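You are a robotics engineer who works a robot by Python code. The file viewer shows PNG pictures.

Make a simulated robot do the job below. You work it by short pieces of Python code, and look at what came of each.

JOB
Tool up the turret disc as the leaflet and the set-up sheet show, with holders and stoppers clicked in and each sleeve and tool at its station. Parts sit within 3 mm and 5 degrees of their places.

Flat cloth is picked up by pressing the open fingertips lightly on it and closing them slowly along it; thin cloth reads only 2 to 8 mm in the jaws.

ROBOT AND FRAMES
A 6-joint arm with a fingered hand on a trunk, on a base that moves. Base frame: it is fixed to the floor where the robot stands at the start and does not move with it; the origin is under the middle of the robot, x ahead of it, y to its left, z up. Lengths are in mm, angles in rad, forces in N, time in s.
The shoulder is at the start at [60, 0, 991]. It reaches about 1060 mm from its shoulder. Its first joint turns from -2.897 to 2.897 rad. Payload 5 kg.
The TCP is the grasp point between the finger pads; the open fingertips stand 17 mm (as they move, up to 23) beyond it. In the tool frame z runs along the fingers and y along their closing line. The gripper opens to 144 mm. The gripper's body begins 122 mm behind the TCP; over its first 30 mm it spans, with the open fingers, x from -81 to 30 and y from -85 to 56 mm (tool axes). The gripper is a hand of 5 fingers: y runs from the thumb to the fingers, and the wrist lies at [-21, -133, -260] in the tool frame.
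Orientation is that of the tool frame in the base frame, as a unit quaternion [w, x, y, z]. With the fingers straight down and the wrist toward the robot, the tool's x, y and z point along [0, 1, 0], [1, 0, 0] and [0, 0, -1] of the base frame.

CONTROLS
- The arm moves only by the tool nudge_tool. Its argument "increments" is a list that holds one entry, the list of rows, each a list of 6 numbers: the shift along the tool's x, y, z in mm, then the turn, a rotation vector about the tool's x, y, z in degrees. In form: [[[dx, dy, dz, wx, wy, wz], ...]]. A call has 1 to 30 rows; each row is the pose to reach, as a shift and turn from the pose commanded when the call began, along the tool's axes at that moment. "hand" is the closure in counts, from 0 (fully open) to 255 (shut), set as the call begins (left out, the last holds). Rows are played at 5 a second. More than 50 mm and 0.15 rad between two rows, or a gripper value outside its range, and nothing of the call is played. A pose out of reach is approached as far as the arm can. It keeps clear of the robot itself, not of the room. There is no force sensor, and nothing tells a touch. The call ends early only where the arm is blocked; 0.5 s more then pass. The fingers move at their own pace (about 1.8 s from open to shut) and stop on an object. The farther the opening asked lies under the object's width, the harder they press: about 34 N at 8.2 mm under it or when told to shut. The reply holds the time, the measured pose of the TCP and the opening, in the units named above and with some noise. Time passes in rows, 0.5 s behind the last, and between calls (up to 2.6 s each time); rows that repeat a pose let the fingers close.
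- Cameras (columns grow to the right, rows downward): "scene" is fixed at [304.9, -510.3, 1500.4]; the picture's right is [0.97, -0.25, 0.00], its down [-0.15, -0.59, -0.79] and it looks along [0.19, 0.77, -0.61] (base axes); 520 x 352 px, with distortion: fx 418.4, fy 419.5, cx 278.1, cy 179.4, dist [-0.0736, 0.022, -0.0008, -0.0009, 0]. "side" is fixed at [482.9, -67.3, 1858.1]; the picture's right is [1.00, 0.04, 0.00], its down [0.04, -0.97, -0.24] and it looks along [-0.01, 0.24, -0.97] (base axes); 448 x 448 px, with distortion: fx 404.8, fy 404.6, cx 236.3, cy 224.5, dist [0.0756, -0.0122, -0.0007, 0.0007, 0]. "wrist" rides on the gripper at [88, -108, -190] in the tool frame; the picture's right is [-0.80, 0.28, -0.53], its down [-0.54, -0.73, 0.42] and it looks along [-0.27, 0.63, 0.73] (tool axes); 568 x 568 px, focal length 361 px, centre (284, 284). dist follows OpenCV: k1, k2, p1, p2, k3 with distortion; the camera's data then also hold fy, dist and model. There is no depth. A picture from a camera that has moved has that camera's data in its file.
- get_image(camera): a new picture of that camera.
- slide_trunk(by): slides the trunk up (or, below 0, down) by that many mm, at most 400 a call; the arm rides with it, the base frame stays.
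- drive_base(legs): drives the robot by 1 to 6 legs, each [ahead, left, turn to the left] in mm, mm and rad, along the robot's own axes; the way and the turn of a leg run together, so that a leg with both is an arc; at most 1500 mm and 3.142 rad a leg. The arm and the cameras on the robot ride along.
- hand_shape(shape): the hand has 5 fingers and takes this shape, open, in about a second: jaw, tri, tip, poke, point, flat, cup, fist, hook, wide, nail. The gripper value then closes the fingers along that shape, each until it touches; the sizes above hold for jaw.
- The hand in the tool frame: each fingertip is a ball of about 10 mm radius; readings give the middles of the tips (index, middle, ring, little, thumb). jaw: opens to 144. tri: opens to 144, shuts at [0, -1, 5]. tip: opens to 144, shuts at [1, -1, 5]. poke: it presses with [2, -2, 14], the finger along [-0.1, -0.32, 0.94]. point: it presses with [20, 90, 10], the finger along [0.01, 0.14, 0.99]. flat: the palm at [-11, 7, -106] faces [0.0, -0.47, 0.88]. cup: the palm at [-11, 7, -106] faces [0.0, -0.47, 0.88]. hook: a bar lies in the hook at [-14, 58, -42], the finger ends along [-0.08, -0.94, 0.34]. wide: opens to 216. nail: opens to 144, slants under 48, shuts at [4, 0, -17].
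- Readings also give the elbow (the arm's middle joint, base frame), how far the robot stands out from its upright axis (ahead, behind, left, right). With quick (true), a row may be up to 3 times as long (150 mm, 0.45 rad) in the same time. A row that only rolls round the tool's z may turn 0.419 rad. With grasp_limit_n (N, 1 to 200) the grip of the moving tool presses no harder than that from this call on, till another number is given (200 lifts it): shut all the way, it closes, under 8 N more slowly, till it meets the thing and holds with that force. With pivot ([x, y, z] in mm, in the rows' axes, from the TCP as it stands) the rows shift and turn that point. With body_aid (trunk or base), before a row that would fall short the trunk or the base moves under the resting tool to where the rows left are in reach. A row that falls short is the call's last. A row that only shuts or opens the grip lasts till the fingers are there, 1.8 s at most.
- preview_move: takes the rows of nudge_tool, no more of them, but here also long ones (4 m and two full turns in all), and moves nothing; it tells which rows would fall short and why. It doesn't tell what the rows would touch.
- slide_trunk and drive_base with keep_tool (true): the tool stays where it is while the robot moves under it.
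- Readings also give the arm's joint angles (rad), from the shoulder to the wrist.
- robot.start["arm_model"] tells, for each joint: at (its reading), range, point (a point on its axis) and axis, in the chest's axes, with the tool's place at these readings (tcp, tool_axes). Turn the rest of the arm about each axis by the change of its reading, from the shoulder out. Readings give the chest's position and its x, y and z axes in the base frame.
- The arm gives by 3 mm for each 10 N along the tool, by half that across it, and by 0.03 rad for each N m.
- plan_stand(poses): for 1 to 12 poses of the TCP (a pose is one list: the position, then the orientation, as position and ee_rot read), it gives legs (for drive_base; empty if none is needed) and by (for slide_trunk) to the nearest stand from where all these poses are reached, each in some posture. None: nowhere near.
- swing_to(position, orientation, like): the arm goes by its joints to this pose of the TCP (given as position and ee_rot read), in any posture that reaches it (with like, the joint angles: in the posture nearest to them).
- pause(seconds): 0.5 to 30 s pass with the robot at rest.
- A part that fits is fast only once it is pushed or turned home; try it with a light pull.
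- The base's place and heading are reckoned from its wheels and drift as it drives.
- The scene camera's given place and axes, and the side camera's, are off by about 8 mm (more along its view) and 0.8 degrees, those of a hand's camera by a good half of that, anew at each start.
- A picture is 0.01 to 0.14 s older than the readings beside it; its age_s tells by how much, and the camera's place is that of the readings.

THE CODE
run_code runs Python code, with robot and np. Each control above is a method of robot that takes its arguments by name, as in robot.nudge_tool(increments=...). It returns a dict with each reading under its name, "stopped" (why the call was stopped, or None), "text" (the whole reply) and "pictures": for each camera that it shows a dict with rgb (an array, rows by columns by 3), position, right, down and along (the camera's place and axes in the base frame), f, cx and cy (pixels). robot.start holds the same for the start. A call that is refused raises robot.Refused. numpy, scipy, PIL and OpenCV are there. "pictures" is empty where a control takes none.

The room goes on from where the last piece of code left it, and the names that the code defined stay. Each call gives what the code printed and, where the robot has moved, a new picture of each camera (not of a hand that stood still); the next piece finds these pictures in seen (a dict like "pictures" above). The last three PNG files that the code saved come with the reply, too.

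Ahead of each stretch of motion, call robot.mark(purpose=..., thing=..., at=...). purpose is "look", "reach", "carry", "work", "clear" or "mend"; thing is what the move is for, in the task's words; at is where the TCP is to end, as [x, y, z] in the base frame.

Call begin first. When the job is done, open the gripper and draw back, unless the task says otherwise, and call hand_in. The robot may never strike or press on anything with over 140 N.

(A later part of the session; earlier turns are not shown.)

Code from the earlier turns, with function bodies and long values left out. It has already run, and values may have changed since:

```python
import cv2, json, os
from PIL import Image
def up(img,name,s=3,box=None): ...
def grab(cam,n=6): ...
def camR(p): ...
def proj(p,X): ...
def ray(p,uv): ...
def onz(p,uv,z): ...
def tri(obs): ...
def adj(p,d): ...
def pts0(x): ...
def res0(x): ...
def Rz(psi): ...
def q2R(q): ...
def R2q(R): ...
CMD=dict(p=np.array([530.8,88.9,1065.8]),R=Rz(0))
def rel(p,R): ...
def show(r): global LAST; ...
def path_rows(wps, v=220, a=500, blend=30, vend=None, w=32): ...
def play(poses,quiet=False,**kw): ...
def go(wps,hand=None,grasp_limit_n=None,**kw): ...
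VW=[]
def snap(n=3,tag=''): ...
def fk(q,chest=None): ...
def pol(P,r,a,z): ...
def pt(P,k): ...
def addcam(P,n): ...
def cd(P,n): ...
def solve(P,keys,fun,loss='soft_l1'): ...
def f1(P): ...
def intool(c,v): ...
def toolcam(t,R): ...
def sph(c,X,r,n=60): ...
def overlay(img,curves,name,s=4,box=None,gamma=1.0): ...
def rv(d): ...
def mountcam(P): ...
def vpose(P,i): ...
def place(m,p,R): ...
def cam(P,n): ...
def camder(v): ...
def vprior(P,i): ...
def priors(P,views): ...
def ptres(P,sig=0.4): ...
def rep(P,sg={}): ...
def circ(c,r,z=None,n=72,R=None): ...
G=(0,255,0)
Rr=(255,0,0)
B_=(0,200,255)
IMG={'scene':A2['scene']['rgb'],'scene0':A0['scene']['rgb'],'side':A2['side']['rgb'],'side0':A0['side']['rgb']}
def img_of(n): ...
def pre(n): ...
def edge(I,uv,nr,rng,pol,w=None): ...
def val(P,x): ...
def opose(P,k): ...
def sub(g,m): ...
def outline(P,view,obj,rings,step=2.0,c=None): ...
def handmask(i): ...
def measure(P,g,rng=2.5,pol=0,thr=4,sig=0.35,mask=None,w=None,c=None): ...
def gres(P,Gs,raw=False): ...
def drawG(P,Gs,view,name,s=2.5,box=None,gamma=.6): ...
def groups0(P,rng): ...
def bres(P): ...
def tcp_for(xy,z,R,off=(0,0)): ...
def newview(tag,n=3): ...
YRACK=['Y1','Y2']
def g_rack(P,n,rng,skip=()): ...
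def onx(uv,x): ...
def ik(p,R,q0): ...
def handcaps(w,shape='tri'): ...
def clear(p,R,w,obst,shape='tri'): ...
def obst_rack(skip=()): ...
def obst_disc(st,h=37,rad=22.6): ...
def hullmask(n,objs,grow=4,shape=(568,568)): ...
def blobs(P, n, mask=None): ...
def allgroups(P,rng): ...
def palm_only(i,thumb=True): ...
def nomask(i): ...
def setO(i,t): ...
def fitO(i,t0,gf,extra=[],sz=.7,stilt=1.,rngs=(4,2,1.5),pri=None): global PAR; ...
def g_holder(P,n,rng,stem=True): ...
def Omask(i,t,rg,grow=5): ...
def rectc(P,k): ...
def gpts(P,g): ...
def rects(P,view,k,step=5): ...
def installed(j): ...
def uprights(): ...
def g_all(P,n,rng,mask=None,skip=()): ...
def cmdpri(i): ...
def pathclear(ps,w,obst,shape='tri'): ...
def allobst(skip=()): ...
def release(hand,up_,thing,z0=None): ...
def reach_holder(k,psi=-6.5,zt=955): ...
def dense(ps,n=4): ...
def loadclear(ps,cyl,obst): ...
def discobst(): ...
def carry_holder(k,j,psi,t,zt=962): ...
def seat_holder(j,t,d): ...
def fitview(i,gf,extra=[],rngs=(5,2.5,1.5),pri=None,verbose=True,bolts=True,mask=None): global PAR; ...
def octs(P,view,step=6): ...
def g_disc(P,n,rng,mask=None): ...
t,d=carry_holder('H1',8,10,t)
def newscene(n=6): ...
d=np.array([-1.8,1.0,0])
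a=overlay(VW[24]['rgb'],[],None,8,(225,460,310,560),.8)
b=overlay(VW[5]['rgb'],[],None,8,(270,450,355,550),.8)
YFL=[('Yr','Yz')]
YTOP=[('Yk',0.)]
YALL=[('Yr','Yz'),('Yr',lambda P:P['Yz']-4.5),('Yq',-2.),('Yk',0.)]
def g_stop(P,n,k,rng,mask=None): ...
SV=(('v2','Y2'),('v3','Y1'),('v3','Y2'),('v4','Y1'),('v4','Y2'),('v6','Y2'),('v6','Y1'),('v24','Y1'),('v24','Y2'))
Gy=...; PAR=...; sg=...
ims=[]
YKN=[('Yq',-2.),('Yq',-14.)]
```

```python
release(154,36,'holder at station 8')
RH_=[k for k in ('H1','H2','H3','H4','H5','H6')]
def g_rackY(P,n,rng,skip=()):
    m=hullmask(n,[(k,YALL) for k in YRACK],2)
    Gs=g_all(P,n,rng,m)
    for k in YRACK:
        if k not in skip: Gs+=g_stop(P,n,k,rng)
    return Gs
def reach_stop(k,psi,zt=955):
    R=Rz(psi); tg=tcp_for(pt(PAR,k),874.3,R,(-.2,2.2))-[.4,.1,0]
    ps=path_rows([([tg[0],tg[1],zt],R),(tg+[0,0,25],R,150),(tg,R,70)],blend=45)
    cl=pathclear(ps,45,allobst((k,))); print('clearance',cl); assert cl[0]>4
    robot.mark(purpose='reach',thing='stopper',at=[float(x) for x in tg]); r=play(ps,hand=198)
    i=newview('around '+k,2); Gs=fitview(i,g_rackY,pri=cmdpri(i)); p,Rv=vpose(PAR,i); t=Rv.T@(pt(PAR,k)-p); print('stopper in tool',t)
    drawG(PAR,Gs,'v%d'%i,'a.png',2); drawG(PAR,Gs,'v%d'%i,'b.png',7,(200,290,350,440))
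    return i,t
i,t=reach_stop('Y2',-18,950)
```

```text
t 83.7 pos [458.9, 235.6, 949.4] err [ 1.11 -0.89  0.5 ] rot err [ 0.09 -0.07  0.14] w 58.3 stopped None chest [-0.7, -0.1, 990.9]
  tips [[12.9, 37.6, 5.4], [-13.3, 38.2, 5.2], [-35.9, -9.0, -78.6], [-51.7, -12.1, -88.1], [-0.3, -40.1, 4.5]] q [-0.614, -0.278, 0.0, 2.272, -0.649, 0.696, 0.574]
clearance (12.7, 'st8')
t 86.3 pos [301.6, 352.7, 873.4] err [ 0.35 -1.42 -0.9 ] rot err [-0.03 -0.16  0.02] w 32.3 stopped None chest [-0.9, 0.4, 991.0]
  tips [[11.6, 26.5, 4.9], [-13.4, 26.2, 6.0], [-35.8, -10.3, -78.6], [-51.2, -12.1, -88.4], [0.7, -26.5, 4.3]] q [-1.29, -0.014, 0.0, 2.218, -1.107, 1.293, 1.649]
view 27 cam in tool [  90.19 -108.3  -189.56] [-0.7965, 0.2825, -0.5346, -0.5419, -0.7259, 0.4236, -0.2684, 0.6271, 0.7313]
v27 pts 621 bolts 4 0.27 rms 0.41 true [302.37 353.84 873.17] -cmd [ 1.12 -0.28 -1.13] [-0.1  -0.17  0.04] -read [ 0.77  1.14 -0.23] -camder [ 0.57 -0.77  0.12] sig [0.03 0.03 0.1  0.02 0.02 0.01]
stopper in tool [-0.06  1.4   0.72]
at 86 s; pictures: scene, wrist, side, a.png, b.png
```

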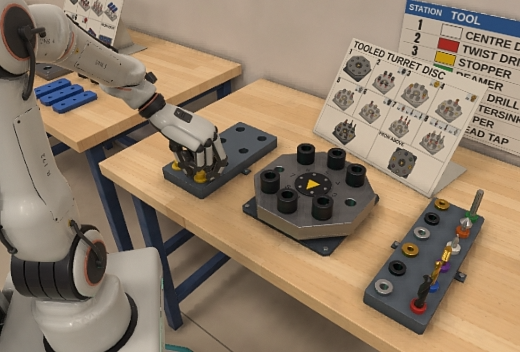

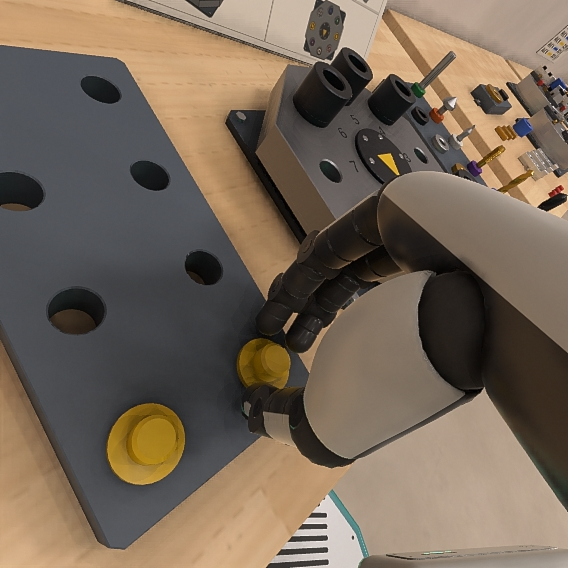

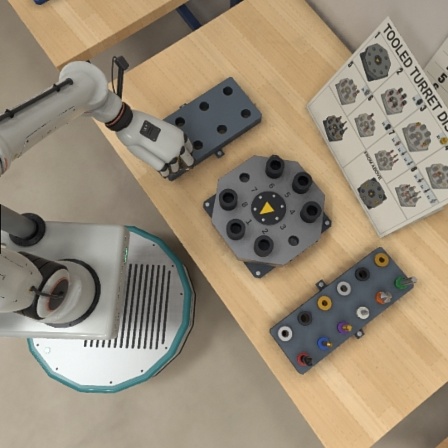

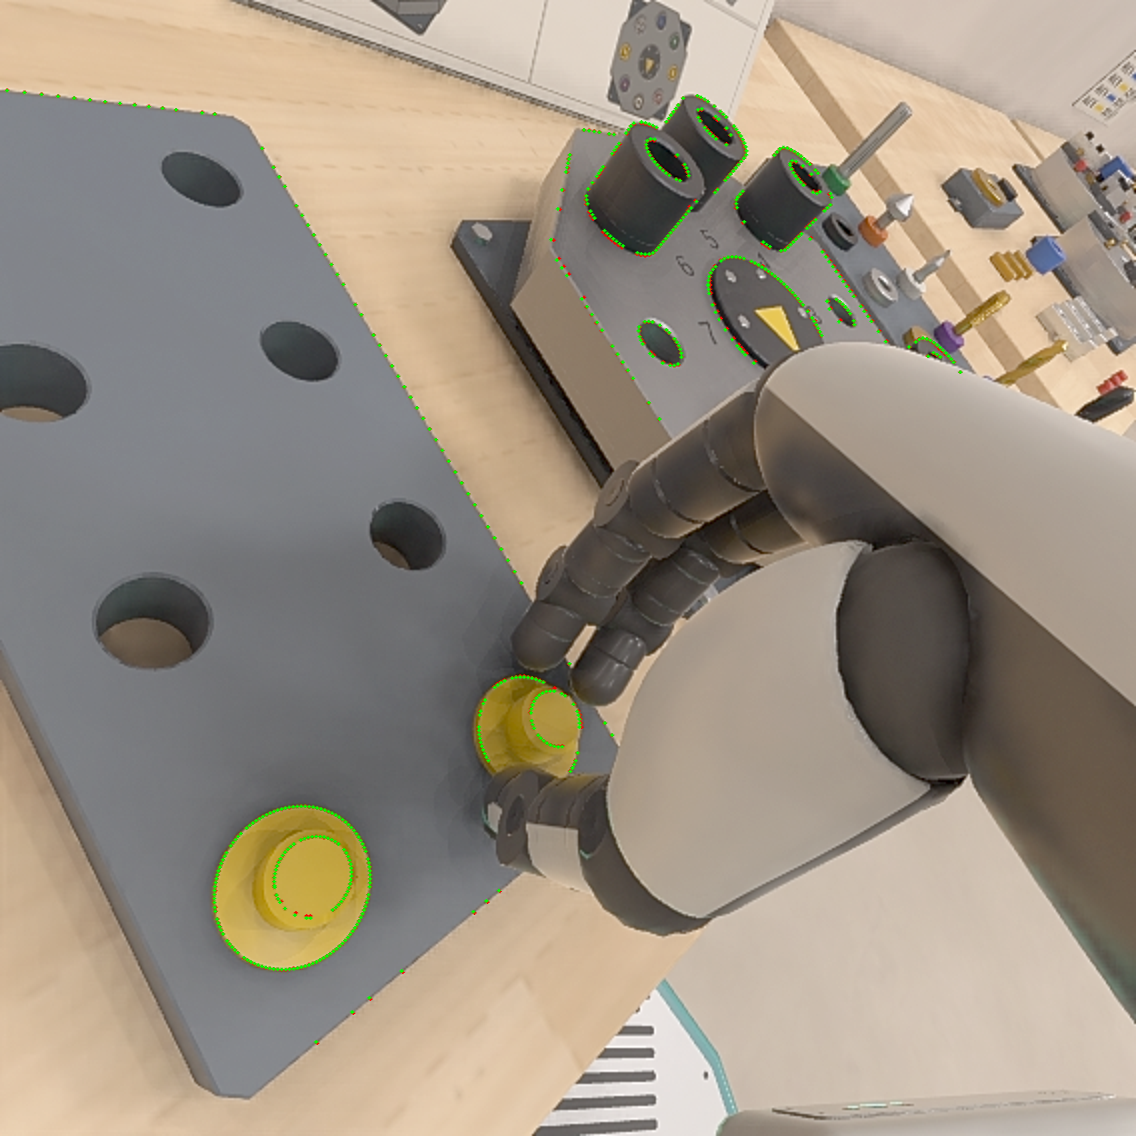

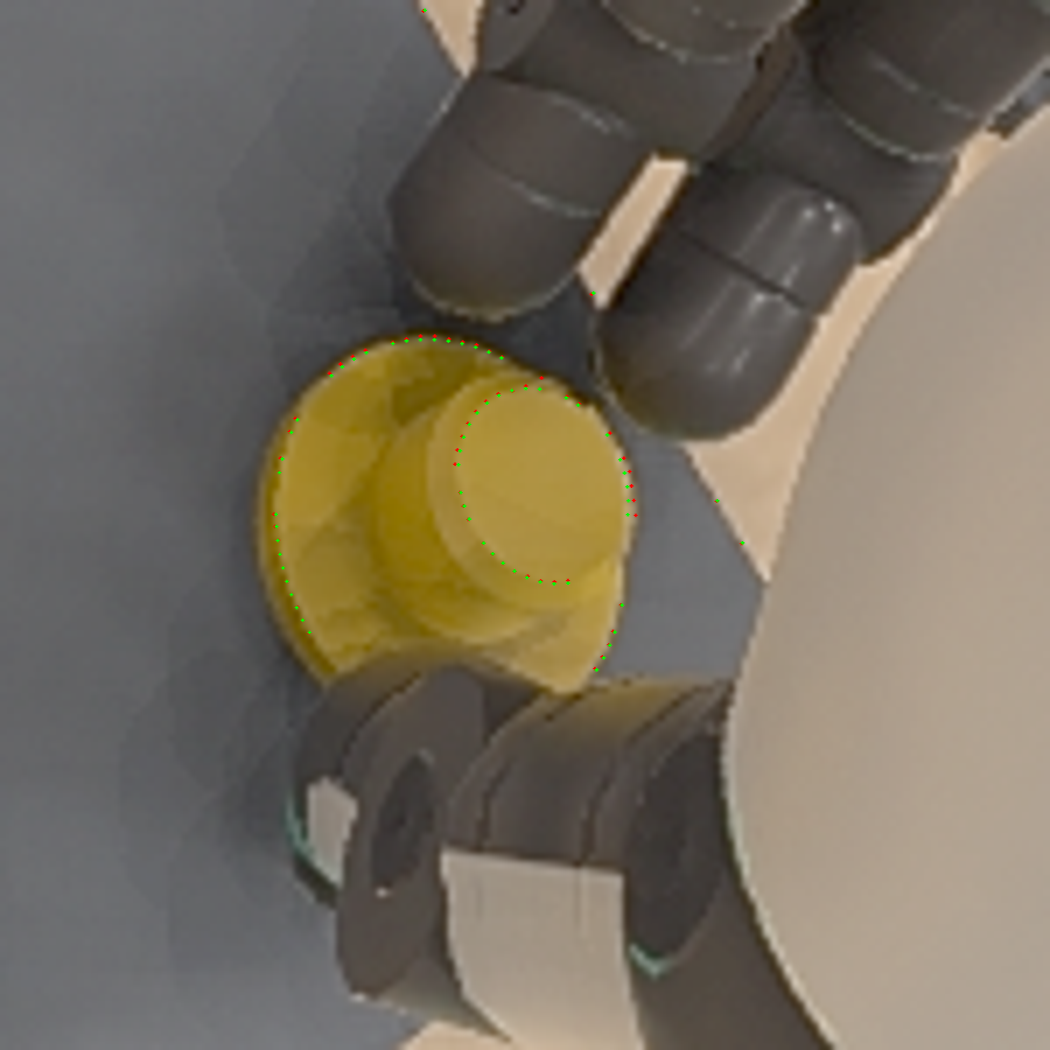

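```python
R=CMD['R']; p=CMD['p']+R@np.array([0,-.5,1.0])
r=play([(p,R),(p,R)],hand=248)
i=newview('grasp Y2',3); Gs=fitview(i,lambda P,n,rng:g_rackY(P,n,rng,('Y2',)))
p,Rv=vpose(PAR,i); t=Rv.T@(pt(PAR,'Y2')-p)
def g_Y(P,n,rng):
    with nomask(int(n[1:])): a=g_stop(P,n,'O',rng)[1]
    return [a,g_stop(P,n,'O',rng)[0]]
Go,t=fitO(i,t,g_Y,stilt=2); drawG(PAR,Go,'v%d'%i,'b.png',7,(200,290,350,440));
```

```text
t 87.1 pos [302.7, 353.6, 874.6] err [ 1.92 -0.68  1.3 ] rot err [-0.03 -0.16  0.02] w 17.7 stopped None chest [-0.9, 0.3, 991.0]
  tips [[12.1, 17.4, 5.3], [-11.8, 18.5, 5.5], [-35.8, -10.3, -78.6], [-51.2, -12.1, -88.4], [0.2, -21.0, 4.0]] q [-1.29, -0.012, 0.0, 2.215, -1.107, 1.293, 1.651]
view 28 cam in tool [  89.91 -108.84 -188.27] [-0.7966, 0.2828, -0.5342, -0.5422, -0.7251, 0.4247, -0.2672, 0.6279, 0.731]
v28 pts 602 bolts 4 0.27 rms 0.42 true [302.73 354.67 873.47] -cmd [1.95 0.39 0.17] [-0.06 -0.22  0.03] -read [ 0.03  1.07 -1.13] -camder [ 0.11 -0.93  0.51] sig [0.03 0.04 0.12 0.02 0.03 0.01]
O [302.66 354.18 873.24] tilt [-0.45 -0.8 ] in tool [-0.49  0.09  0.24] axis in tool [  0.2   -0.68 -57.3 ] pts [27, 20] rms 0.34 sig [0.46 0.53 0.99 0.93 1.19] {}
at 87 s; pictures: scene, wrist, side, b.png
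```

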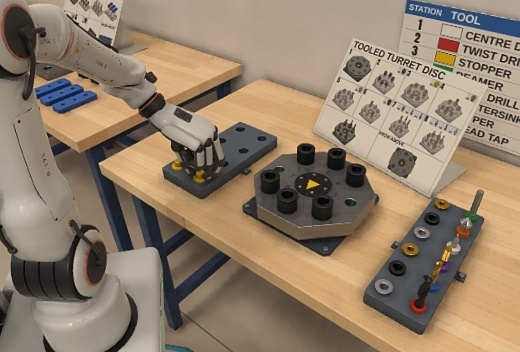

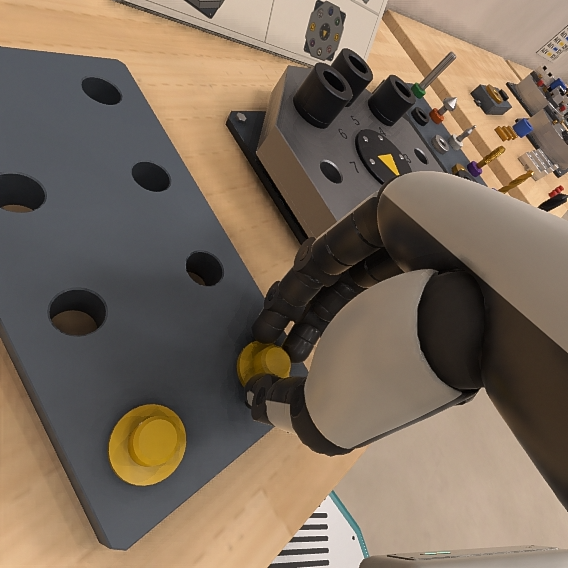

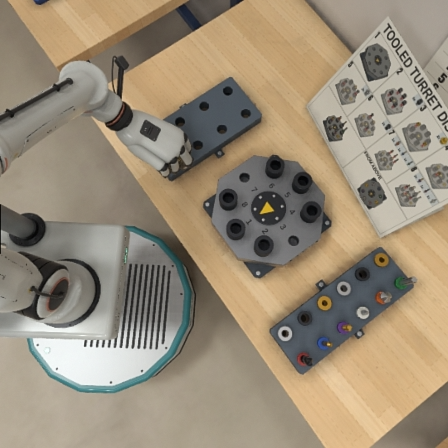

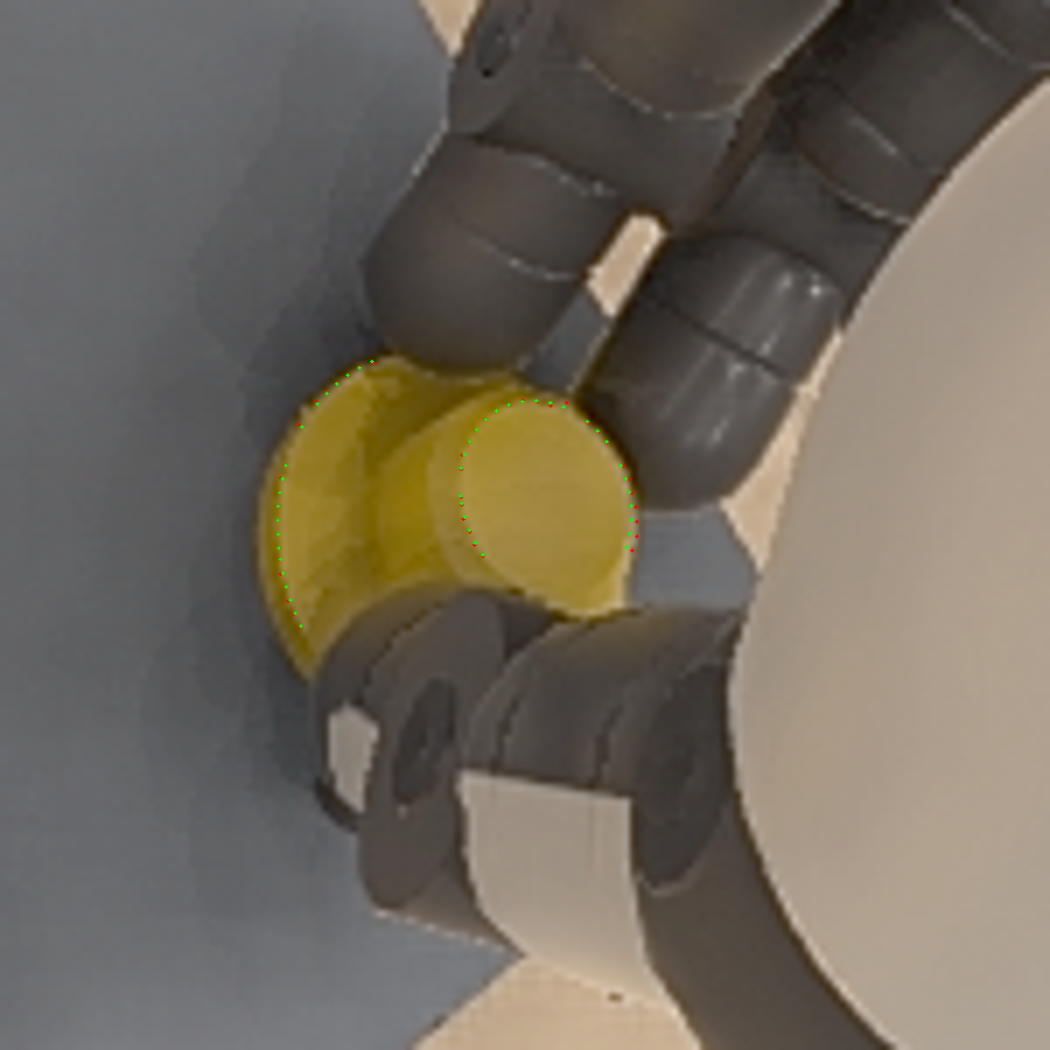

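```python
R7=Rz(-35); st=tcp_for(pt(PAR,'h7'),903,R7,t[:2])
robot.mark(purpose='carry',thing='stopper to station 7',at=[float(x) for x in st])
r=go([(CMD['p']+[.8,.2,14],CMD['R'])],v=50)
YRACK.remove('Y2')
i=newview('lift Y2',3); m=Omask(i,t,YALL); Gs=fitview(i,lambda P,n,rng:g_all(P,n,rng,m|hullmask(n,[('Y1',YALL)],2))+g_stop(P,n,'Y1',rng))
Go,t=fitO(i,t,g_Y,stilt=2); drawG(PAR,Go,'v%d'%i,'b.png',7,(200,290,350,440))
ks=newscene(6); u0=proj(cam(PAR,'scene'),pt(PAR,'O'))[0].astype(int)
overlay(IMG[ks],[],'a.png',16,(u0[0]-30,u0[1]-30,u0[0]+35,u0[1]+25),.7);
```

```text
t 88.0 pos [302.8, 355.0, 888.0] err [1.22 0.52 0.7 ] rot err [-0.03 -0.16  0.02] w 13.3 stopped None chest [-0.9, 0.4, 990.9]
  tips [[12.3, 14.2, 5.2], [-12.7, 15.6, 5.4], [-34.9, -9.9, -86.1], [-50.9, -9.8, -94.4], [0.0, -17.2, 4.0]] q [-1.29, -0.031, 0.0, 2.197, -1.105, 1.326, 1.609]
view 29 cam in tool [  88.55 -108.19 -188.86] [-0.7964, 0.2853, -0.5332, -0.5424, -0.7268, 0.4213, -0.2673, 0.6248, 0.7336]
v29 pts 578 bolts 4 0.22 rms 0.41 true [302.84 355.18 886.76] -cmd [ 1.26  0.7  -0.54] [-0.08 -0.16  0.02] -read [ 0.04  0.18 -1.24] -camder [ 0.71 -0.54  0.25] sig [0.03 0.04 0.14 0.03 0.03 0.01]
O [300.29 359.06 893.44] tilt [2.07 1.38] in tool [ 2.9  -3.61 -6.69] axis in tool [ -1.57   2.12 -57.24] pts [22, 16] rms 0.43 sig [0.76 0.92 1.66 1.14 1.69] {}
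at 88 s; pictures: scene, wrist, side, b.png, a.png
```

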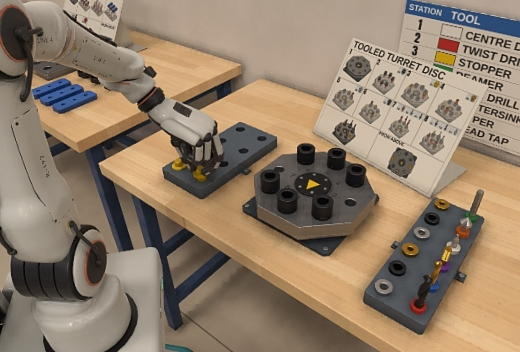

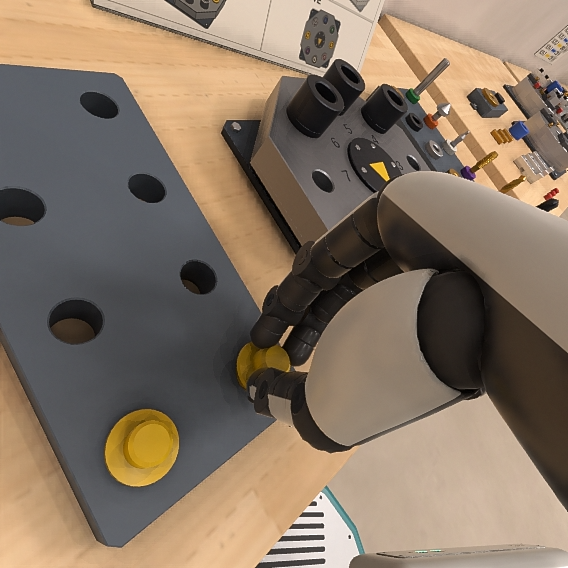

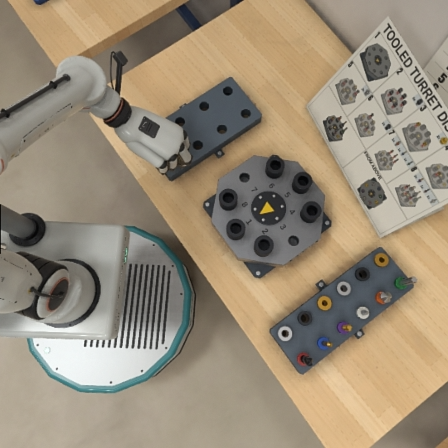

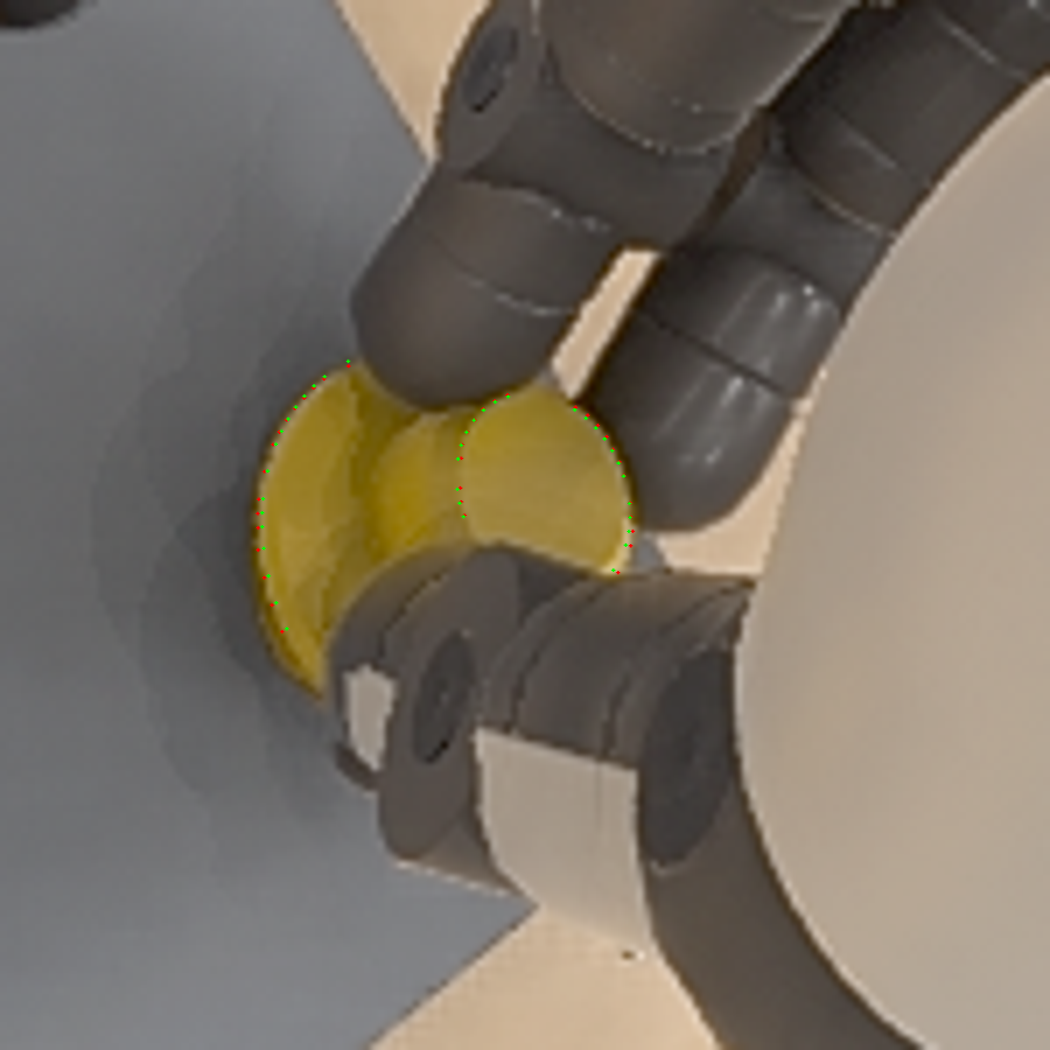

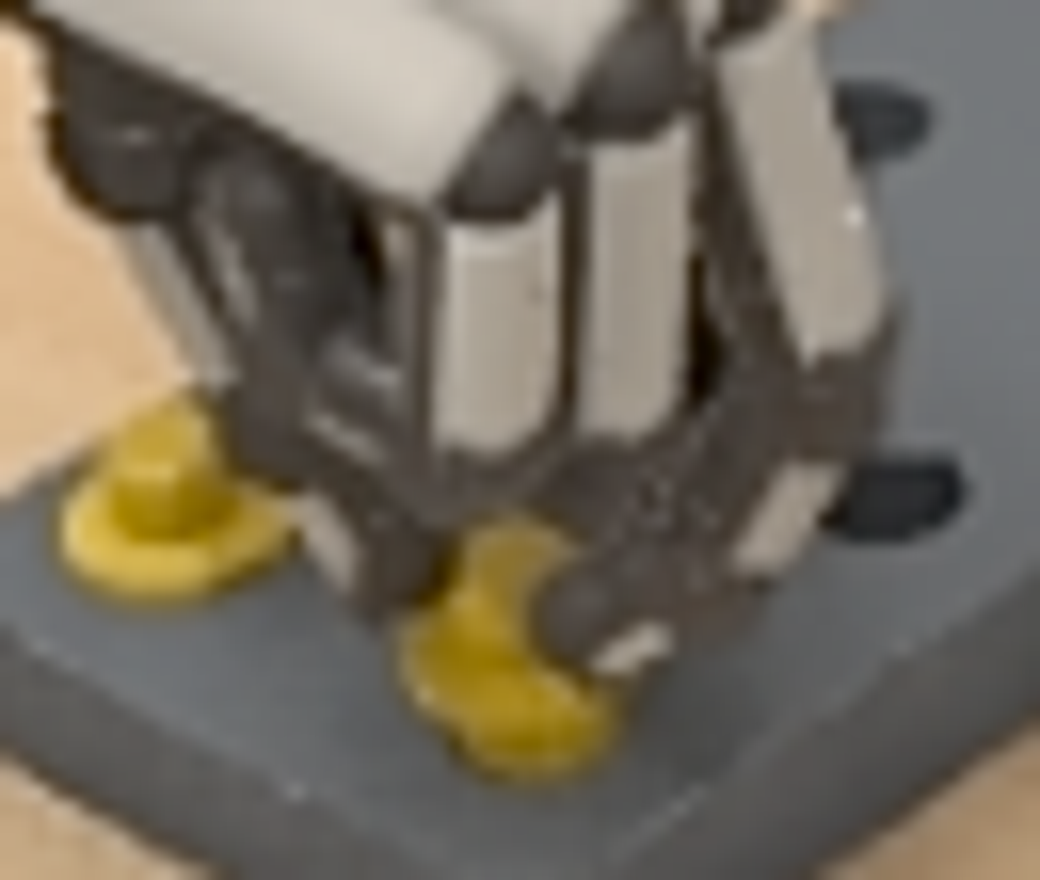

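```python
i=newview('lift Y2 b',10)
for j in range(6): PAR['v%d_%d'%(i,j)]=PAR['v29_%d'%j]
Go,t1=fitO(i,[-.3,.5,0.],g_Y,stilt=15,sz=.5)
n='v%d'%i; c=cam(PAR,n)
def stretch(img,box,s):
    a=img[box[1]:box[3],box[0]:box[2]].astype(float); lo,hi=np.percentile(a,1),np.percentile(a,97); a=np.clip((a-lo)/(hi-lo),0,1)*255
    return np.array(Image.fromarray(a.astype(np.uint8)).resize((a.shape[1]*s,a.shape[0]*s),Image.BICUBIC))
a=overlay(VW[i]['rgb'],[(proj(c,gpts(PAR,outline(PAR,n,'O',rg))),col) for rg,col in ((YFL,G),(YTOP,Rr),(YKN,B_),([('Yr',-19.5)],Rr))],None,10,(228,330,300,400),.7)
Image.fromarray(np.hstack([a,stretch(VW[i]['rgb'],(228,330,300,400),10)])).save('a.png')
ks=newscene(12); cs=cam(PAR,'scene'); bx=(u0[0]-16,u0[1]-8,u0[0]+16,u0[1]+24)
a=overlay(IMG[ks],[(proj(cs,gpts(PAR,outline(PAR,'scene','O',rg,1))),col) for rg,col in ((YFL,G),(YTOP,Rr))]+[(proj(cs,circ(pt(PAR,'Y2'),13,PAR['RAz'],24)),B_)],None,22,bx,.7)
Image.fromarray(np.hstack([a,stretch(IMG[ks],bx,22)])).save('b.png')
```

```text
view 30 cam in tool [  88.55 -108.19 -188.86] [-0.7964, 0.2853, -0.5332, -0.5424, -0.7268, 0.4213, -0.2673, 0.6248, 0.7336]
O [302.84 355.99 888.12] tilt [2.48 0.68] in tool [ 0.77 -0.25 -1.36] axis in tool [ -2.17   1.59 -57.24] pts [23, 13] rms 0.81 sig [0.77 0.99 1.73 1.26 2.16] {}
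at 88 s; pictures: a.png, b.png
```

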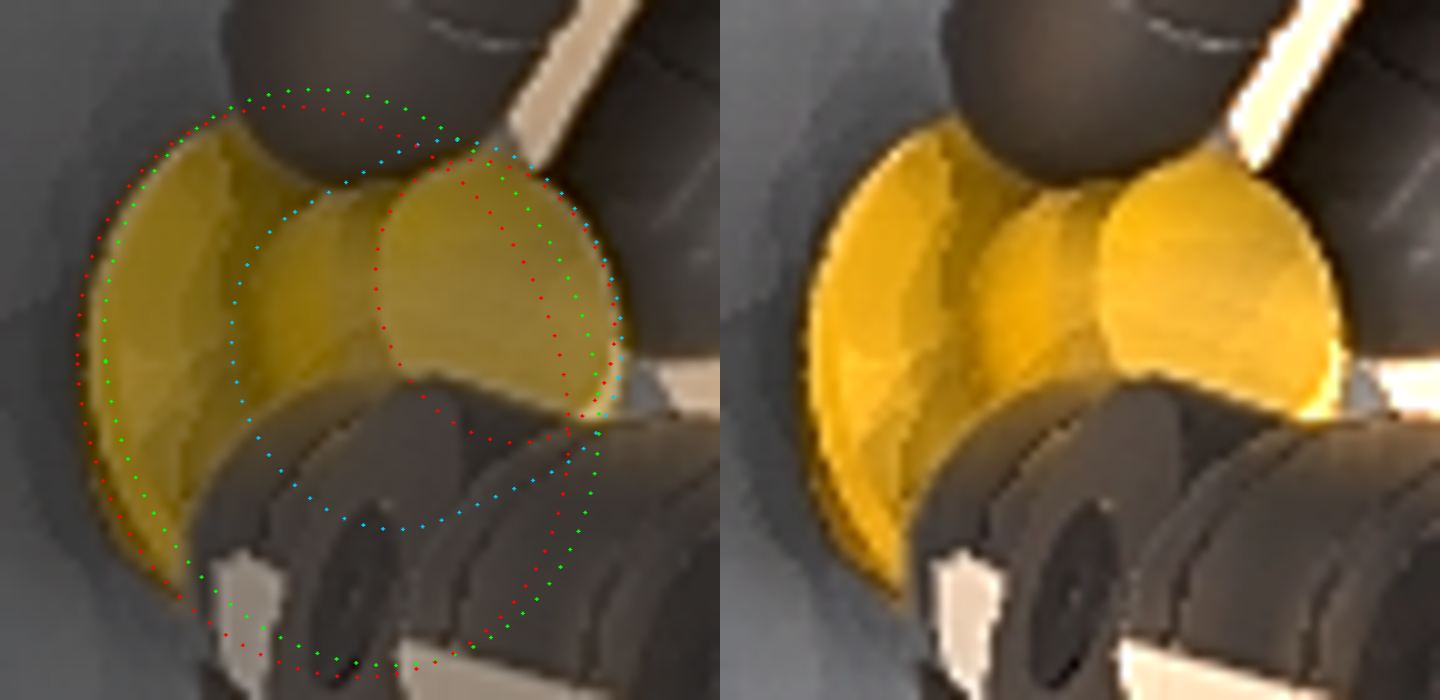

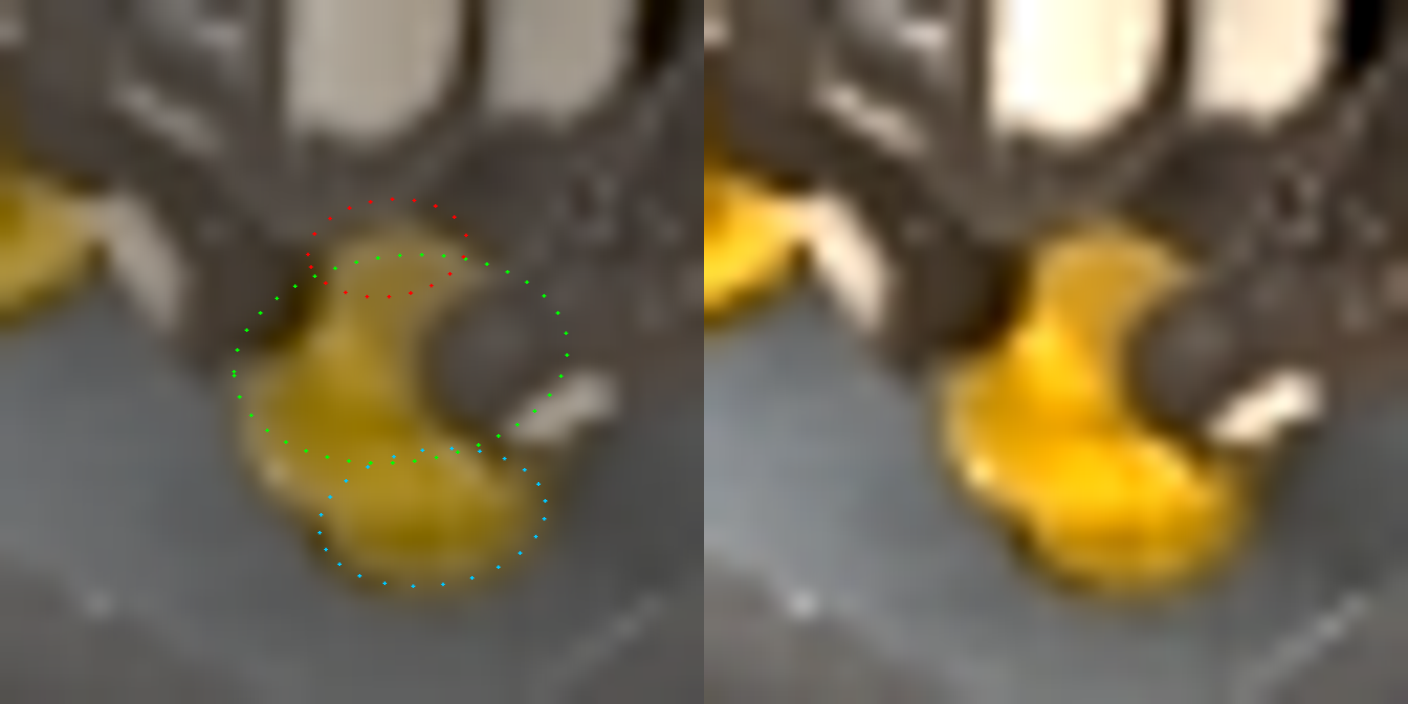

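```python
def yellow(img):
    a=img.astype(float); return np.clip((np.minimum(a[...,0],a[...,1]*1.15)-a[...,2])/(a.sum(2)/3+20),0,1.4)
def show_obj(views,k,parts,name,half=(40,14),s=(9,26),gamma=.7):
    ims=[]
    for n in views:
        c=cam(PAR,n); w=n[0]=='v'; h=half[0 if w else 1]; u=proj(c,pt(PAR,k)-[0,0,12])[0].astype(int)
        a=overlay(img_of(n),[(proj(c,gpts(PAR,outline(PAR,n,k,rg,2 if w else 1))),col) for rg,col in parts],None,s[0 if w else 1],(u[0]-h,u[1]-h,u[0]+h,u[1]+h),gamma)
        ims.append(cv2.resize(a,(720,720)))
    Image.fromarray(np.hstack(ims)).save(name)
YLOW=[('Yr','Yz'),('Yr',-19.8)]; YST=[(12.,-20.),(12.,'Yl')]; PAR['Yl']=-46.
show_obj(['v30',ks],'Y1',((YLOW,G),(YTOP,Rr),(YKN,B_)),'a.png',(50,14))
setO(30,[0,0,0]); 
best=None
def gsil(P,rng):
    return [measure(P,outline(P,'v30','O',YLOW),rng,-1,w=(.5,.5,-1),thr=5,sig=.4,mask=hullmask('v30',[('O',YKN+YTOP)],2)),g_Y(P,'v30',rng)[0],
      measure(P,outline(P,ks,'O',YLOW,1),min(rng,2.5),-1,w=(.5,.5,-1),thr=10,sig=.3,mask=smask),measure(P,outline(P,ks,'O',YTOP,1),min(rng,2),-1,w=(.5,.5,-1),thr=8,sig=.5)]
smask=np.zeros((352,520),np.uint8); smask[:u0[1]+9,:]=1; smask[:,u0[0]-2:]=1
X=setO(30,[-.3,.5,3.])
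for rng in (4,3,2,1.5):
    Go=[g for g in gsil(PAR,rng) if g]
    def ff(P):
        c,Ro=opose(P,'O'); e=c+Ro@[0,0,P['RAz']-c[2]]-pt(P,'Y2'); return np.r_[gres(P,Go),e[:2]/1.,P['Otx']/10,P['Oty']/10]
    PAR,s,sg=solve(PAR,['Ox','Oy','Oz','Otx','Oty'],ff)
p,R=vpose(PAR,30); print(pt(PAR,'O'),PAR['Otx'],PAR['Oty'],'in tool',R.T@(pt(PAR,'O')-p),R.T@opose(PAR,'O')[1][:,2]*57.3,sg,[(len(e),e.std()) for e in gres(PAR,Go,True)])
show_obj(['v30',ks],'O',((YLOW,G),(YTOP,Rr),(YKN,B_),(YST,(255,255,255))),'b.png')
```

```text
[301.75 357.22 890.57] 0.660232461425357 2.419183420888485 in tool [ 1.6  -1.66 -3.82] [  0.1    2.68 -57.24] {'Ox': np.float64(0.3487180155136311), 'Oy': np.float64(0.4080446415334266), 'Oz': np.float64(0.7413730596810457), 'Otx': np.float64(0.5683544773050594), 'Oty': np.float64(1.1662509646231345)} [(16, np.float64(0.26384399701777045)), (25, np.float64(0.3028643774246395))]
at 88 s; pictures: a.png, b.png
```

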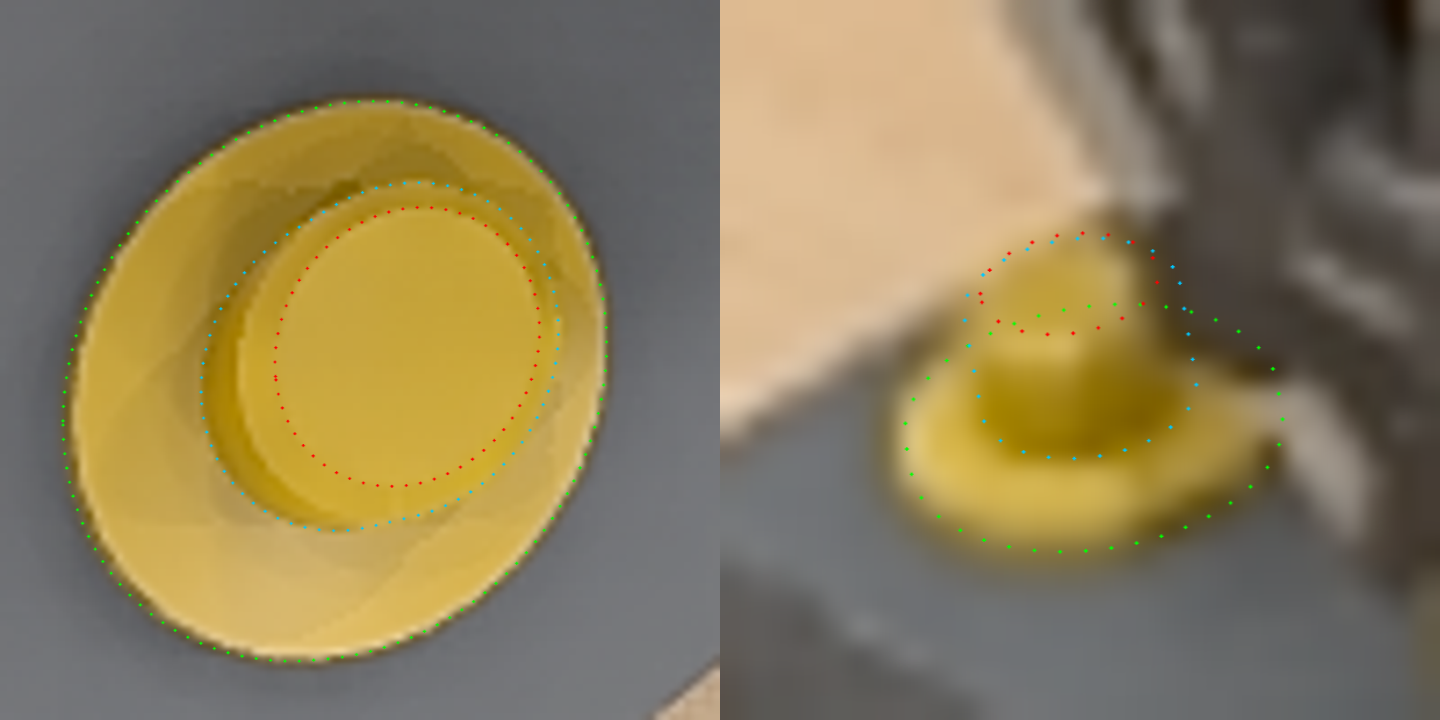

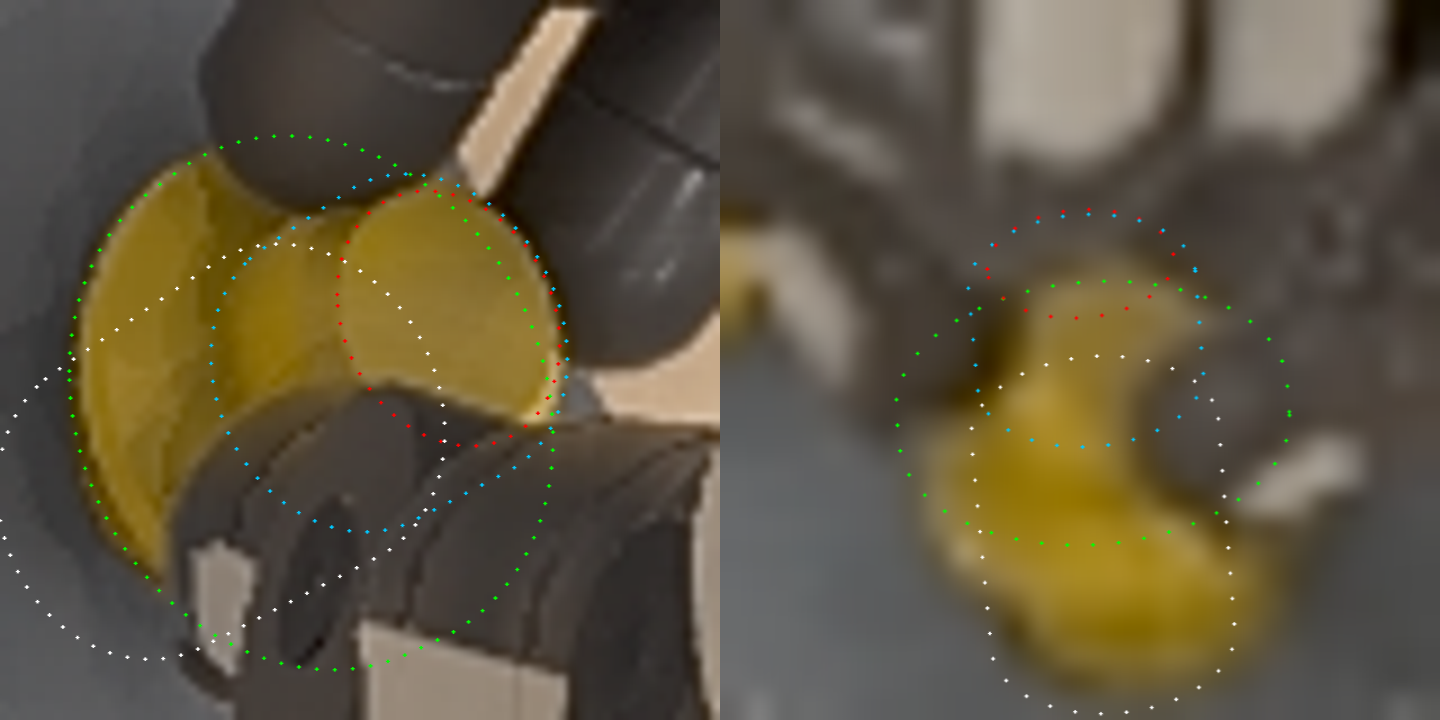

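```python
r=go([(CMD['p']+[.5,-1.2,30],CMD['R'])],v=70)
i=newview('lift Y2 c',6); n='v%d'%i; m=Omask(i,[-.5,1,1.5],YALL+YST); Gs=fitview(i,lambda P,n,rng:g_all(P,n,rng,m|hullmask(n,[('Y1',YALL)],2))+g_stop(P,n,'Y1',rng))
setO(i,[-.5,1,1.5]); ks=newscene(10)
show_obj([n,ks],'O',((YLOW,G),(YTOP,Rr),(YKN,B_),(YST,(255,255,255))),'b.png',(48,18),gamma=.6)
```

```text
t 89.0 pos [301.5, 352.6, 918.0] err [-0.58 -0.68  0.7 ] rot err [ 0.07 -0.09  0.02] w 12.9 stopped None chest [-0.9, 0.3, 990.9]
  tips [[12.6, 12.9, 4.4], [-13.0, 14.8, 6.0], [-36.6, -6.0, -93.4], [-52.0, -8.3, -99.6], [0.0, -17.2, 4.0]] q [-1.288, -0.077, 0.0, 2.164, -1.108, 1.398, 1.529]
view 31 cam in tool [  89.2  -107.48 -188.28] [-0.795, 0.2838, -0.5361, -0.5436, -0.7255, 0.422, -0.2692, 0.6269, 0.7311]
v31 pts 552 bolts 4 0.20 rms 0.35 true [302.56 353.87 916.18] -cmd [ 0.48  0.59 -1.12] [-0.04 -0.21  0.06] -read [ 1.06  1.27 -1.82] -camder [ 0.47  0.79 -0.31] sig [0.03 0.05 0.17 0.03 0.04 0.01]
at 89 s; pictures: scene, wrist, side, b.png
```

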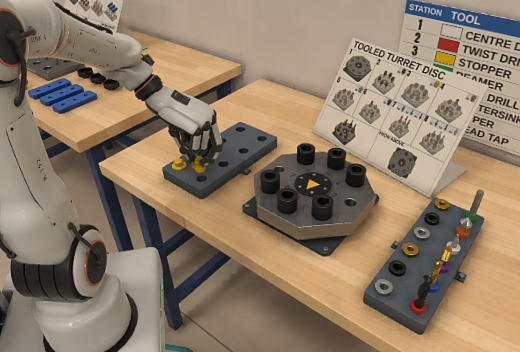

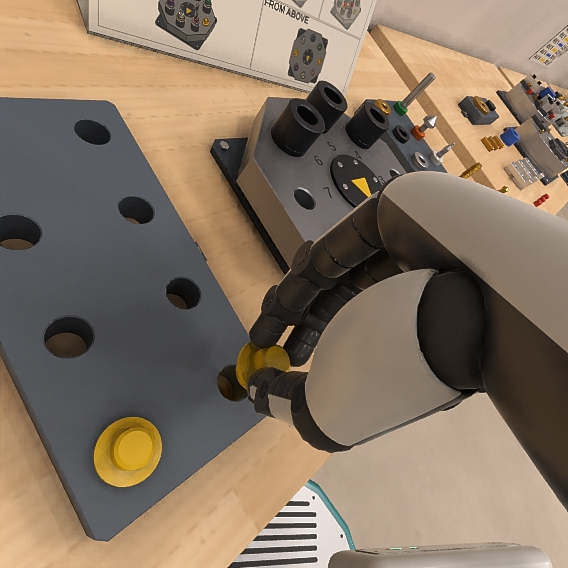

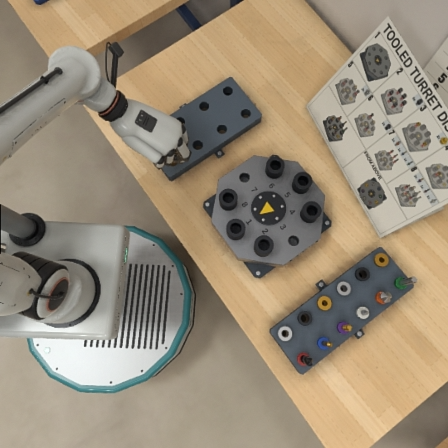

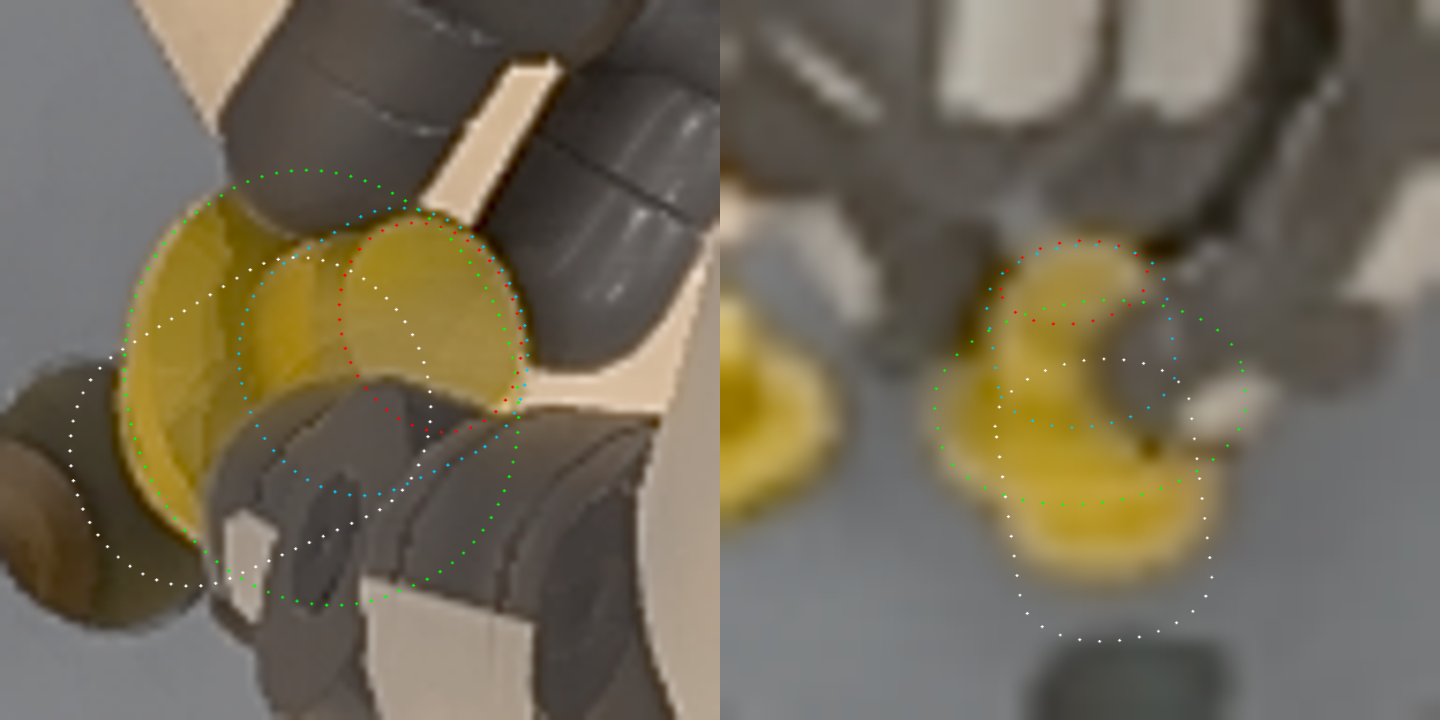

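```python
PAR['Yl']=-38.; YST=[(12.3,-21.),(12.3,'Yl')]; YLOW=[(19.4,-16.6),(19.4,-20.)]
def g_Y2(P,n,rng):
    with nomask(int(n[1:])): a=measure(P,outline(P,n,'O',YTOP),rng,-1,w=(.5,.5,-1),thr=8,sig=.4)
    return [a,measure(P,outline(P,n,'O',YLOW+YST),rng,-1,w=(.5,.5,-1),thr=5,sig=.4,mask=hullmask(n,[('O',YKN+YTOP)],2))]
def fit2(i,ks,t,gw,gs,sz=1.,stilt=2.,extra=[],rngs=(3,2,1.5)):
    def gf(P,n,rng): return gw(P,n,rng)+(gs(P,ks,min(rng,2)) if ks else [])
    return fitO(i,t,gf,extra,sz,stilt,rngs)
def g_Ys(P,ks,rng):
    g=outline(P,ks,'O',YST,1); g=sub(g,g['nr'][:,1]>.15)
    g2=outline(P,ks,'O',YLOW,1); g2=sub(g2,(g2['nr'][:,0]<-.5)&(g2['nr'][:,1]>-.1))
    g3=outline(P,ks,'O',YTOP,1); g3=sub(g3,(g3['nr'][:,1]<-.8))
    return [measure(P,x,rng,-1,w=(.5,.5,-1),thr=3,sig=.25) for x in (g,g2,g3)]
Go,t=fit2(31,ks,[-.5,1,1.5],g_Y2,g_Ys,extra=['Yl'])
def carry_stop(j,psi,t,zt):
    R=Rz(psi); st=tcp_for(pt(PAR,'h%d'%j),PAR['dz']+8+38.5+t[2]+.7,R,t[:2])-[.2,.3,0]
    a=CMD['p']; ps=path_rows([([a[0],a[1],zt],CMD['R'],120),([st[0],st[1],zt],R,200),(st,R,100)],blend=25,a=400)
    o=allobst(); c1=pathclear(dense(ps),20,o); o.update(discobst()); c2=loadclear(ps,[(12.5,39+t[2]),(19.5,21+t[2])],o); print('clearance',c1,c2); assert c1[0]>4 and c2[0]>5
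    robot.mark(purpose='carry',thing='stopper to station %d'%j,at=[float(st[0]),float(st[1]),904.]); play(ps)
    i=newview('hover st%d'%j,4); n='v%d'%i; m=Omask(i,t,YALL+YST); ks=newscene(8)
    Gs=fitview(i,lambda P,n,rng:g_all(P,n,rng,m),pri=cmdpri(i),mask=m); Go,t=fit2(i,ks,t,g_Y2,g_Ys)
    c,Ro=opose(PAR,'O'); d=c+Ro@[0,0,PAR['Yl']]-pt(PAR,'h%d'%j); print('stem end - hole',d)
    drawG(PAR,Gs+Go,n,'a.png',2); show_obj([n,ks],'O',((YLOW,G),(YTOP,Rr),(YST,(255,255,255))),'b.png',(48,18),gamma=.6); return t,d
t,d=carry_stop(7,-35,t,950)
```

```text
O [304.77 351.92 914.8 ] tilt [0.06 3.42] in tool [-1.17  2.7   1.39] axis in tool [  1.03   3.49 -57.18] pts [19, 14] rms 0.43 sig [0.51 0.63 0.93 1.6  2.26 1.72] {'Yl': -36.36}
clearance (19.4, 'st6') (8.2, 'disc')
t 91.5 pos [494.1, 307.9, 929.7] err [ 0.99 -0.4  -0.23] rot err [0.05 0.15 0.28] w 11.1 stopped None chest [-0.4, 0.4, 991.0]
  tips [[11.4, 13.8, 4.3], [-13.0, 14.8, 6.0], [-34.8, -5.0, -93.0], [-53.0, -7.2, -101.7], [0.0, -17.2, 4.0]] q [-0.862, 0.157, 0.0, 1.862, -1.096, 1.368, 1.388]
view 32 cam in tool [  90.83 -108.33 -189.68] [-0.796, 0.2836, -0.5348, -0.5424, -0.7263, 0.4222, -0.2687, 0.6262, 0.7319]
v32 pts 394 bolts 0 0.00 rms 0.36 true [494.57 309.1  930.42] -cmd [1.47 0.8  0.49] [0.04 0.26 0.14] -read [0.47 1.2  0.72] -camder [-0.38 -1.18  1.04] sig [0.11 0.11 0.29 0.07 0.08 0.04]
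O [496.   307.02 928.84] tilt [-1.32 -0.05] in tool [-0.89  2.37  1.57] axis in tool [  0.94  -1.03 -57.28] pts [17, 8] rms 0.42 sig [0.32 0.75 0.93 0.88 1.5 ] {}
stem end - hole [ 1.19  0.1  11.15]
at 91 s; pictures: scene, wrist, side, a.png, b.png
```

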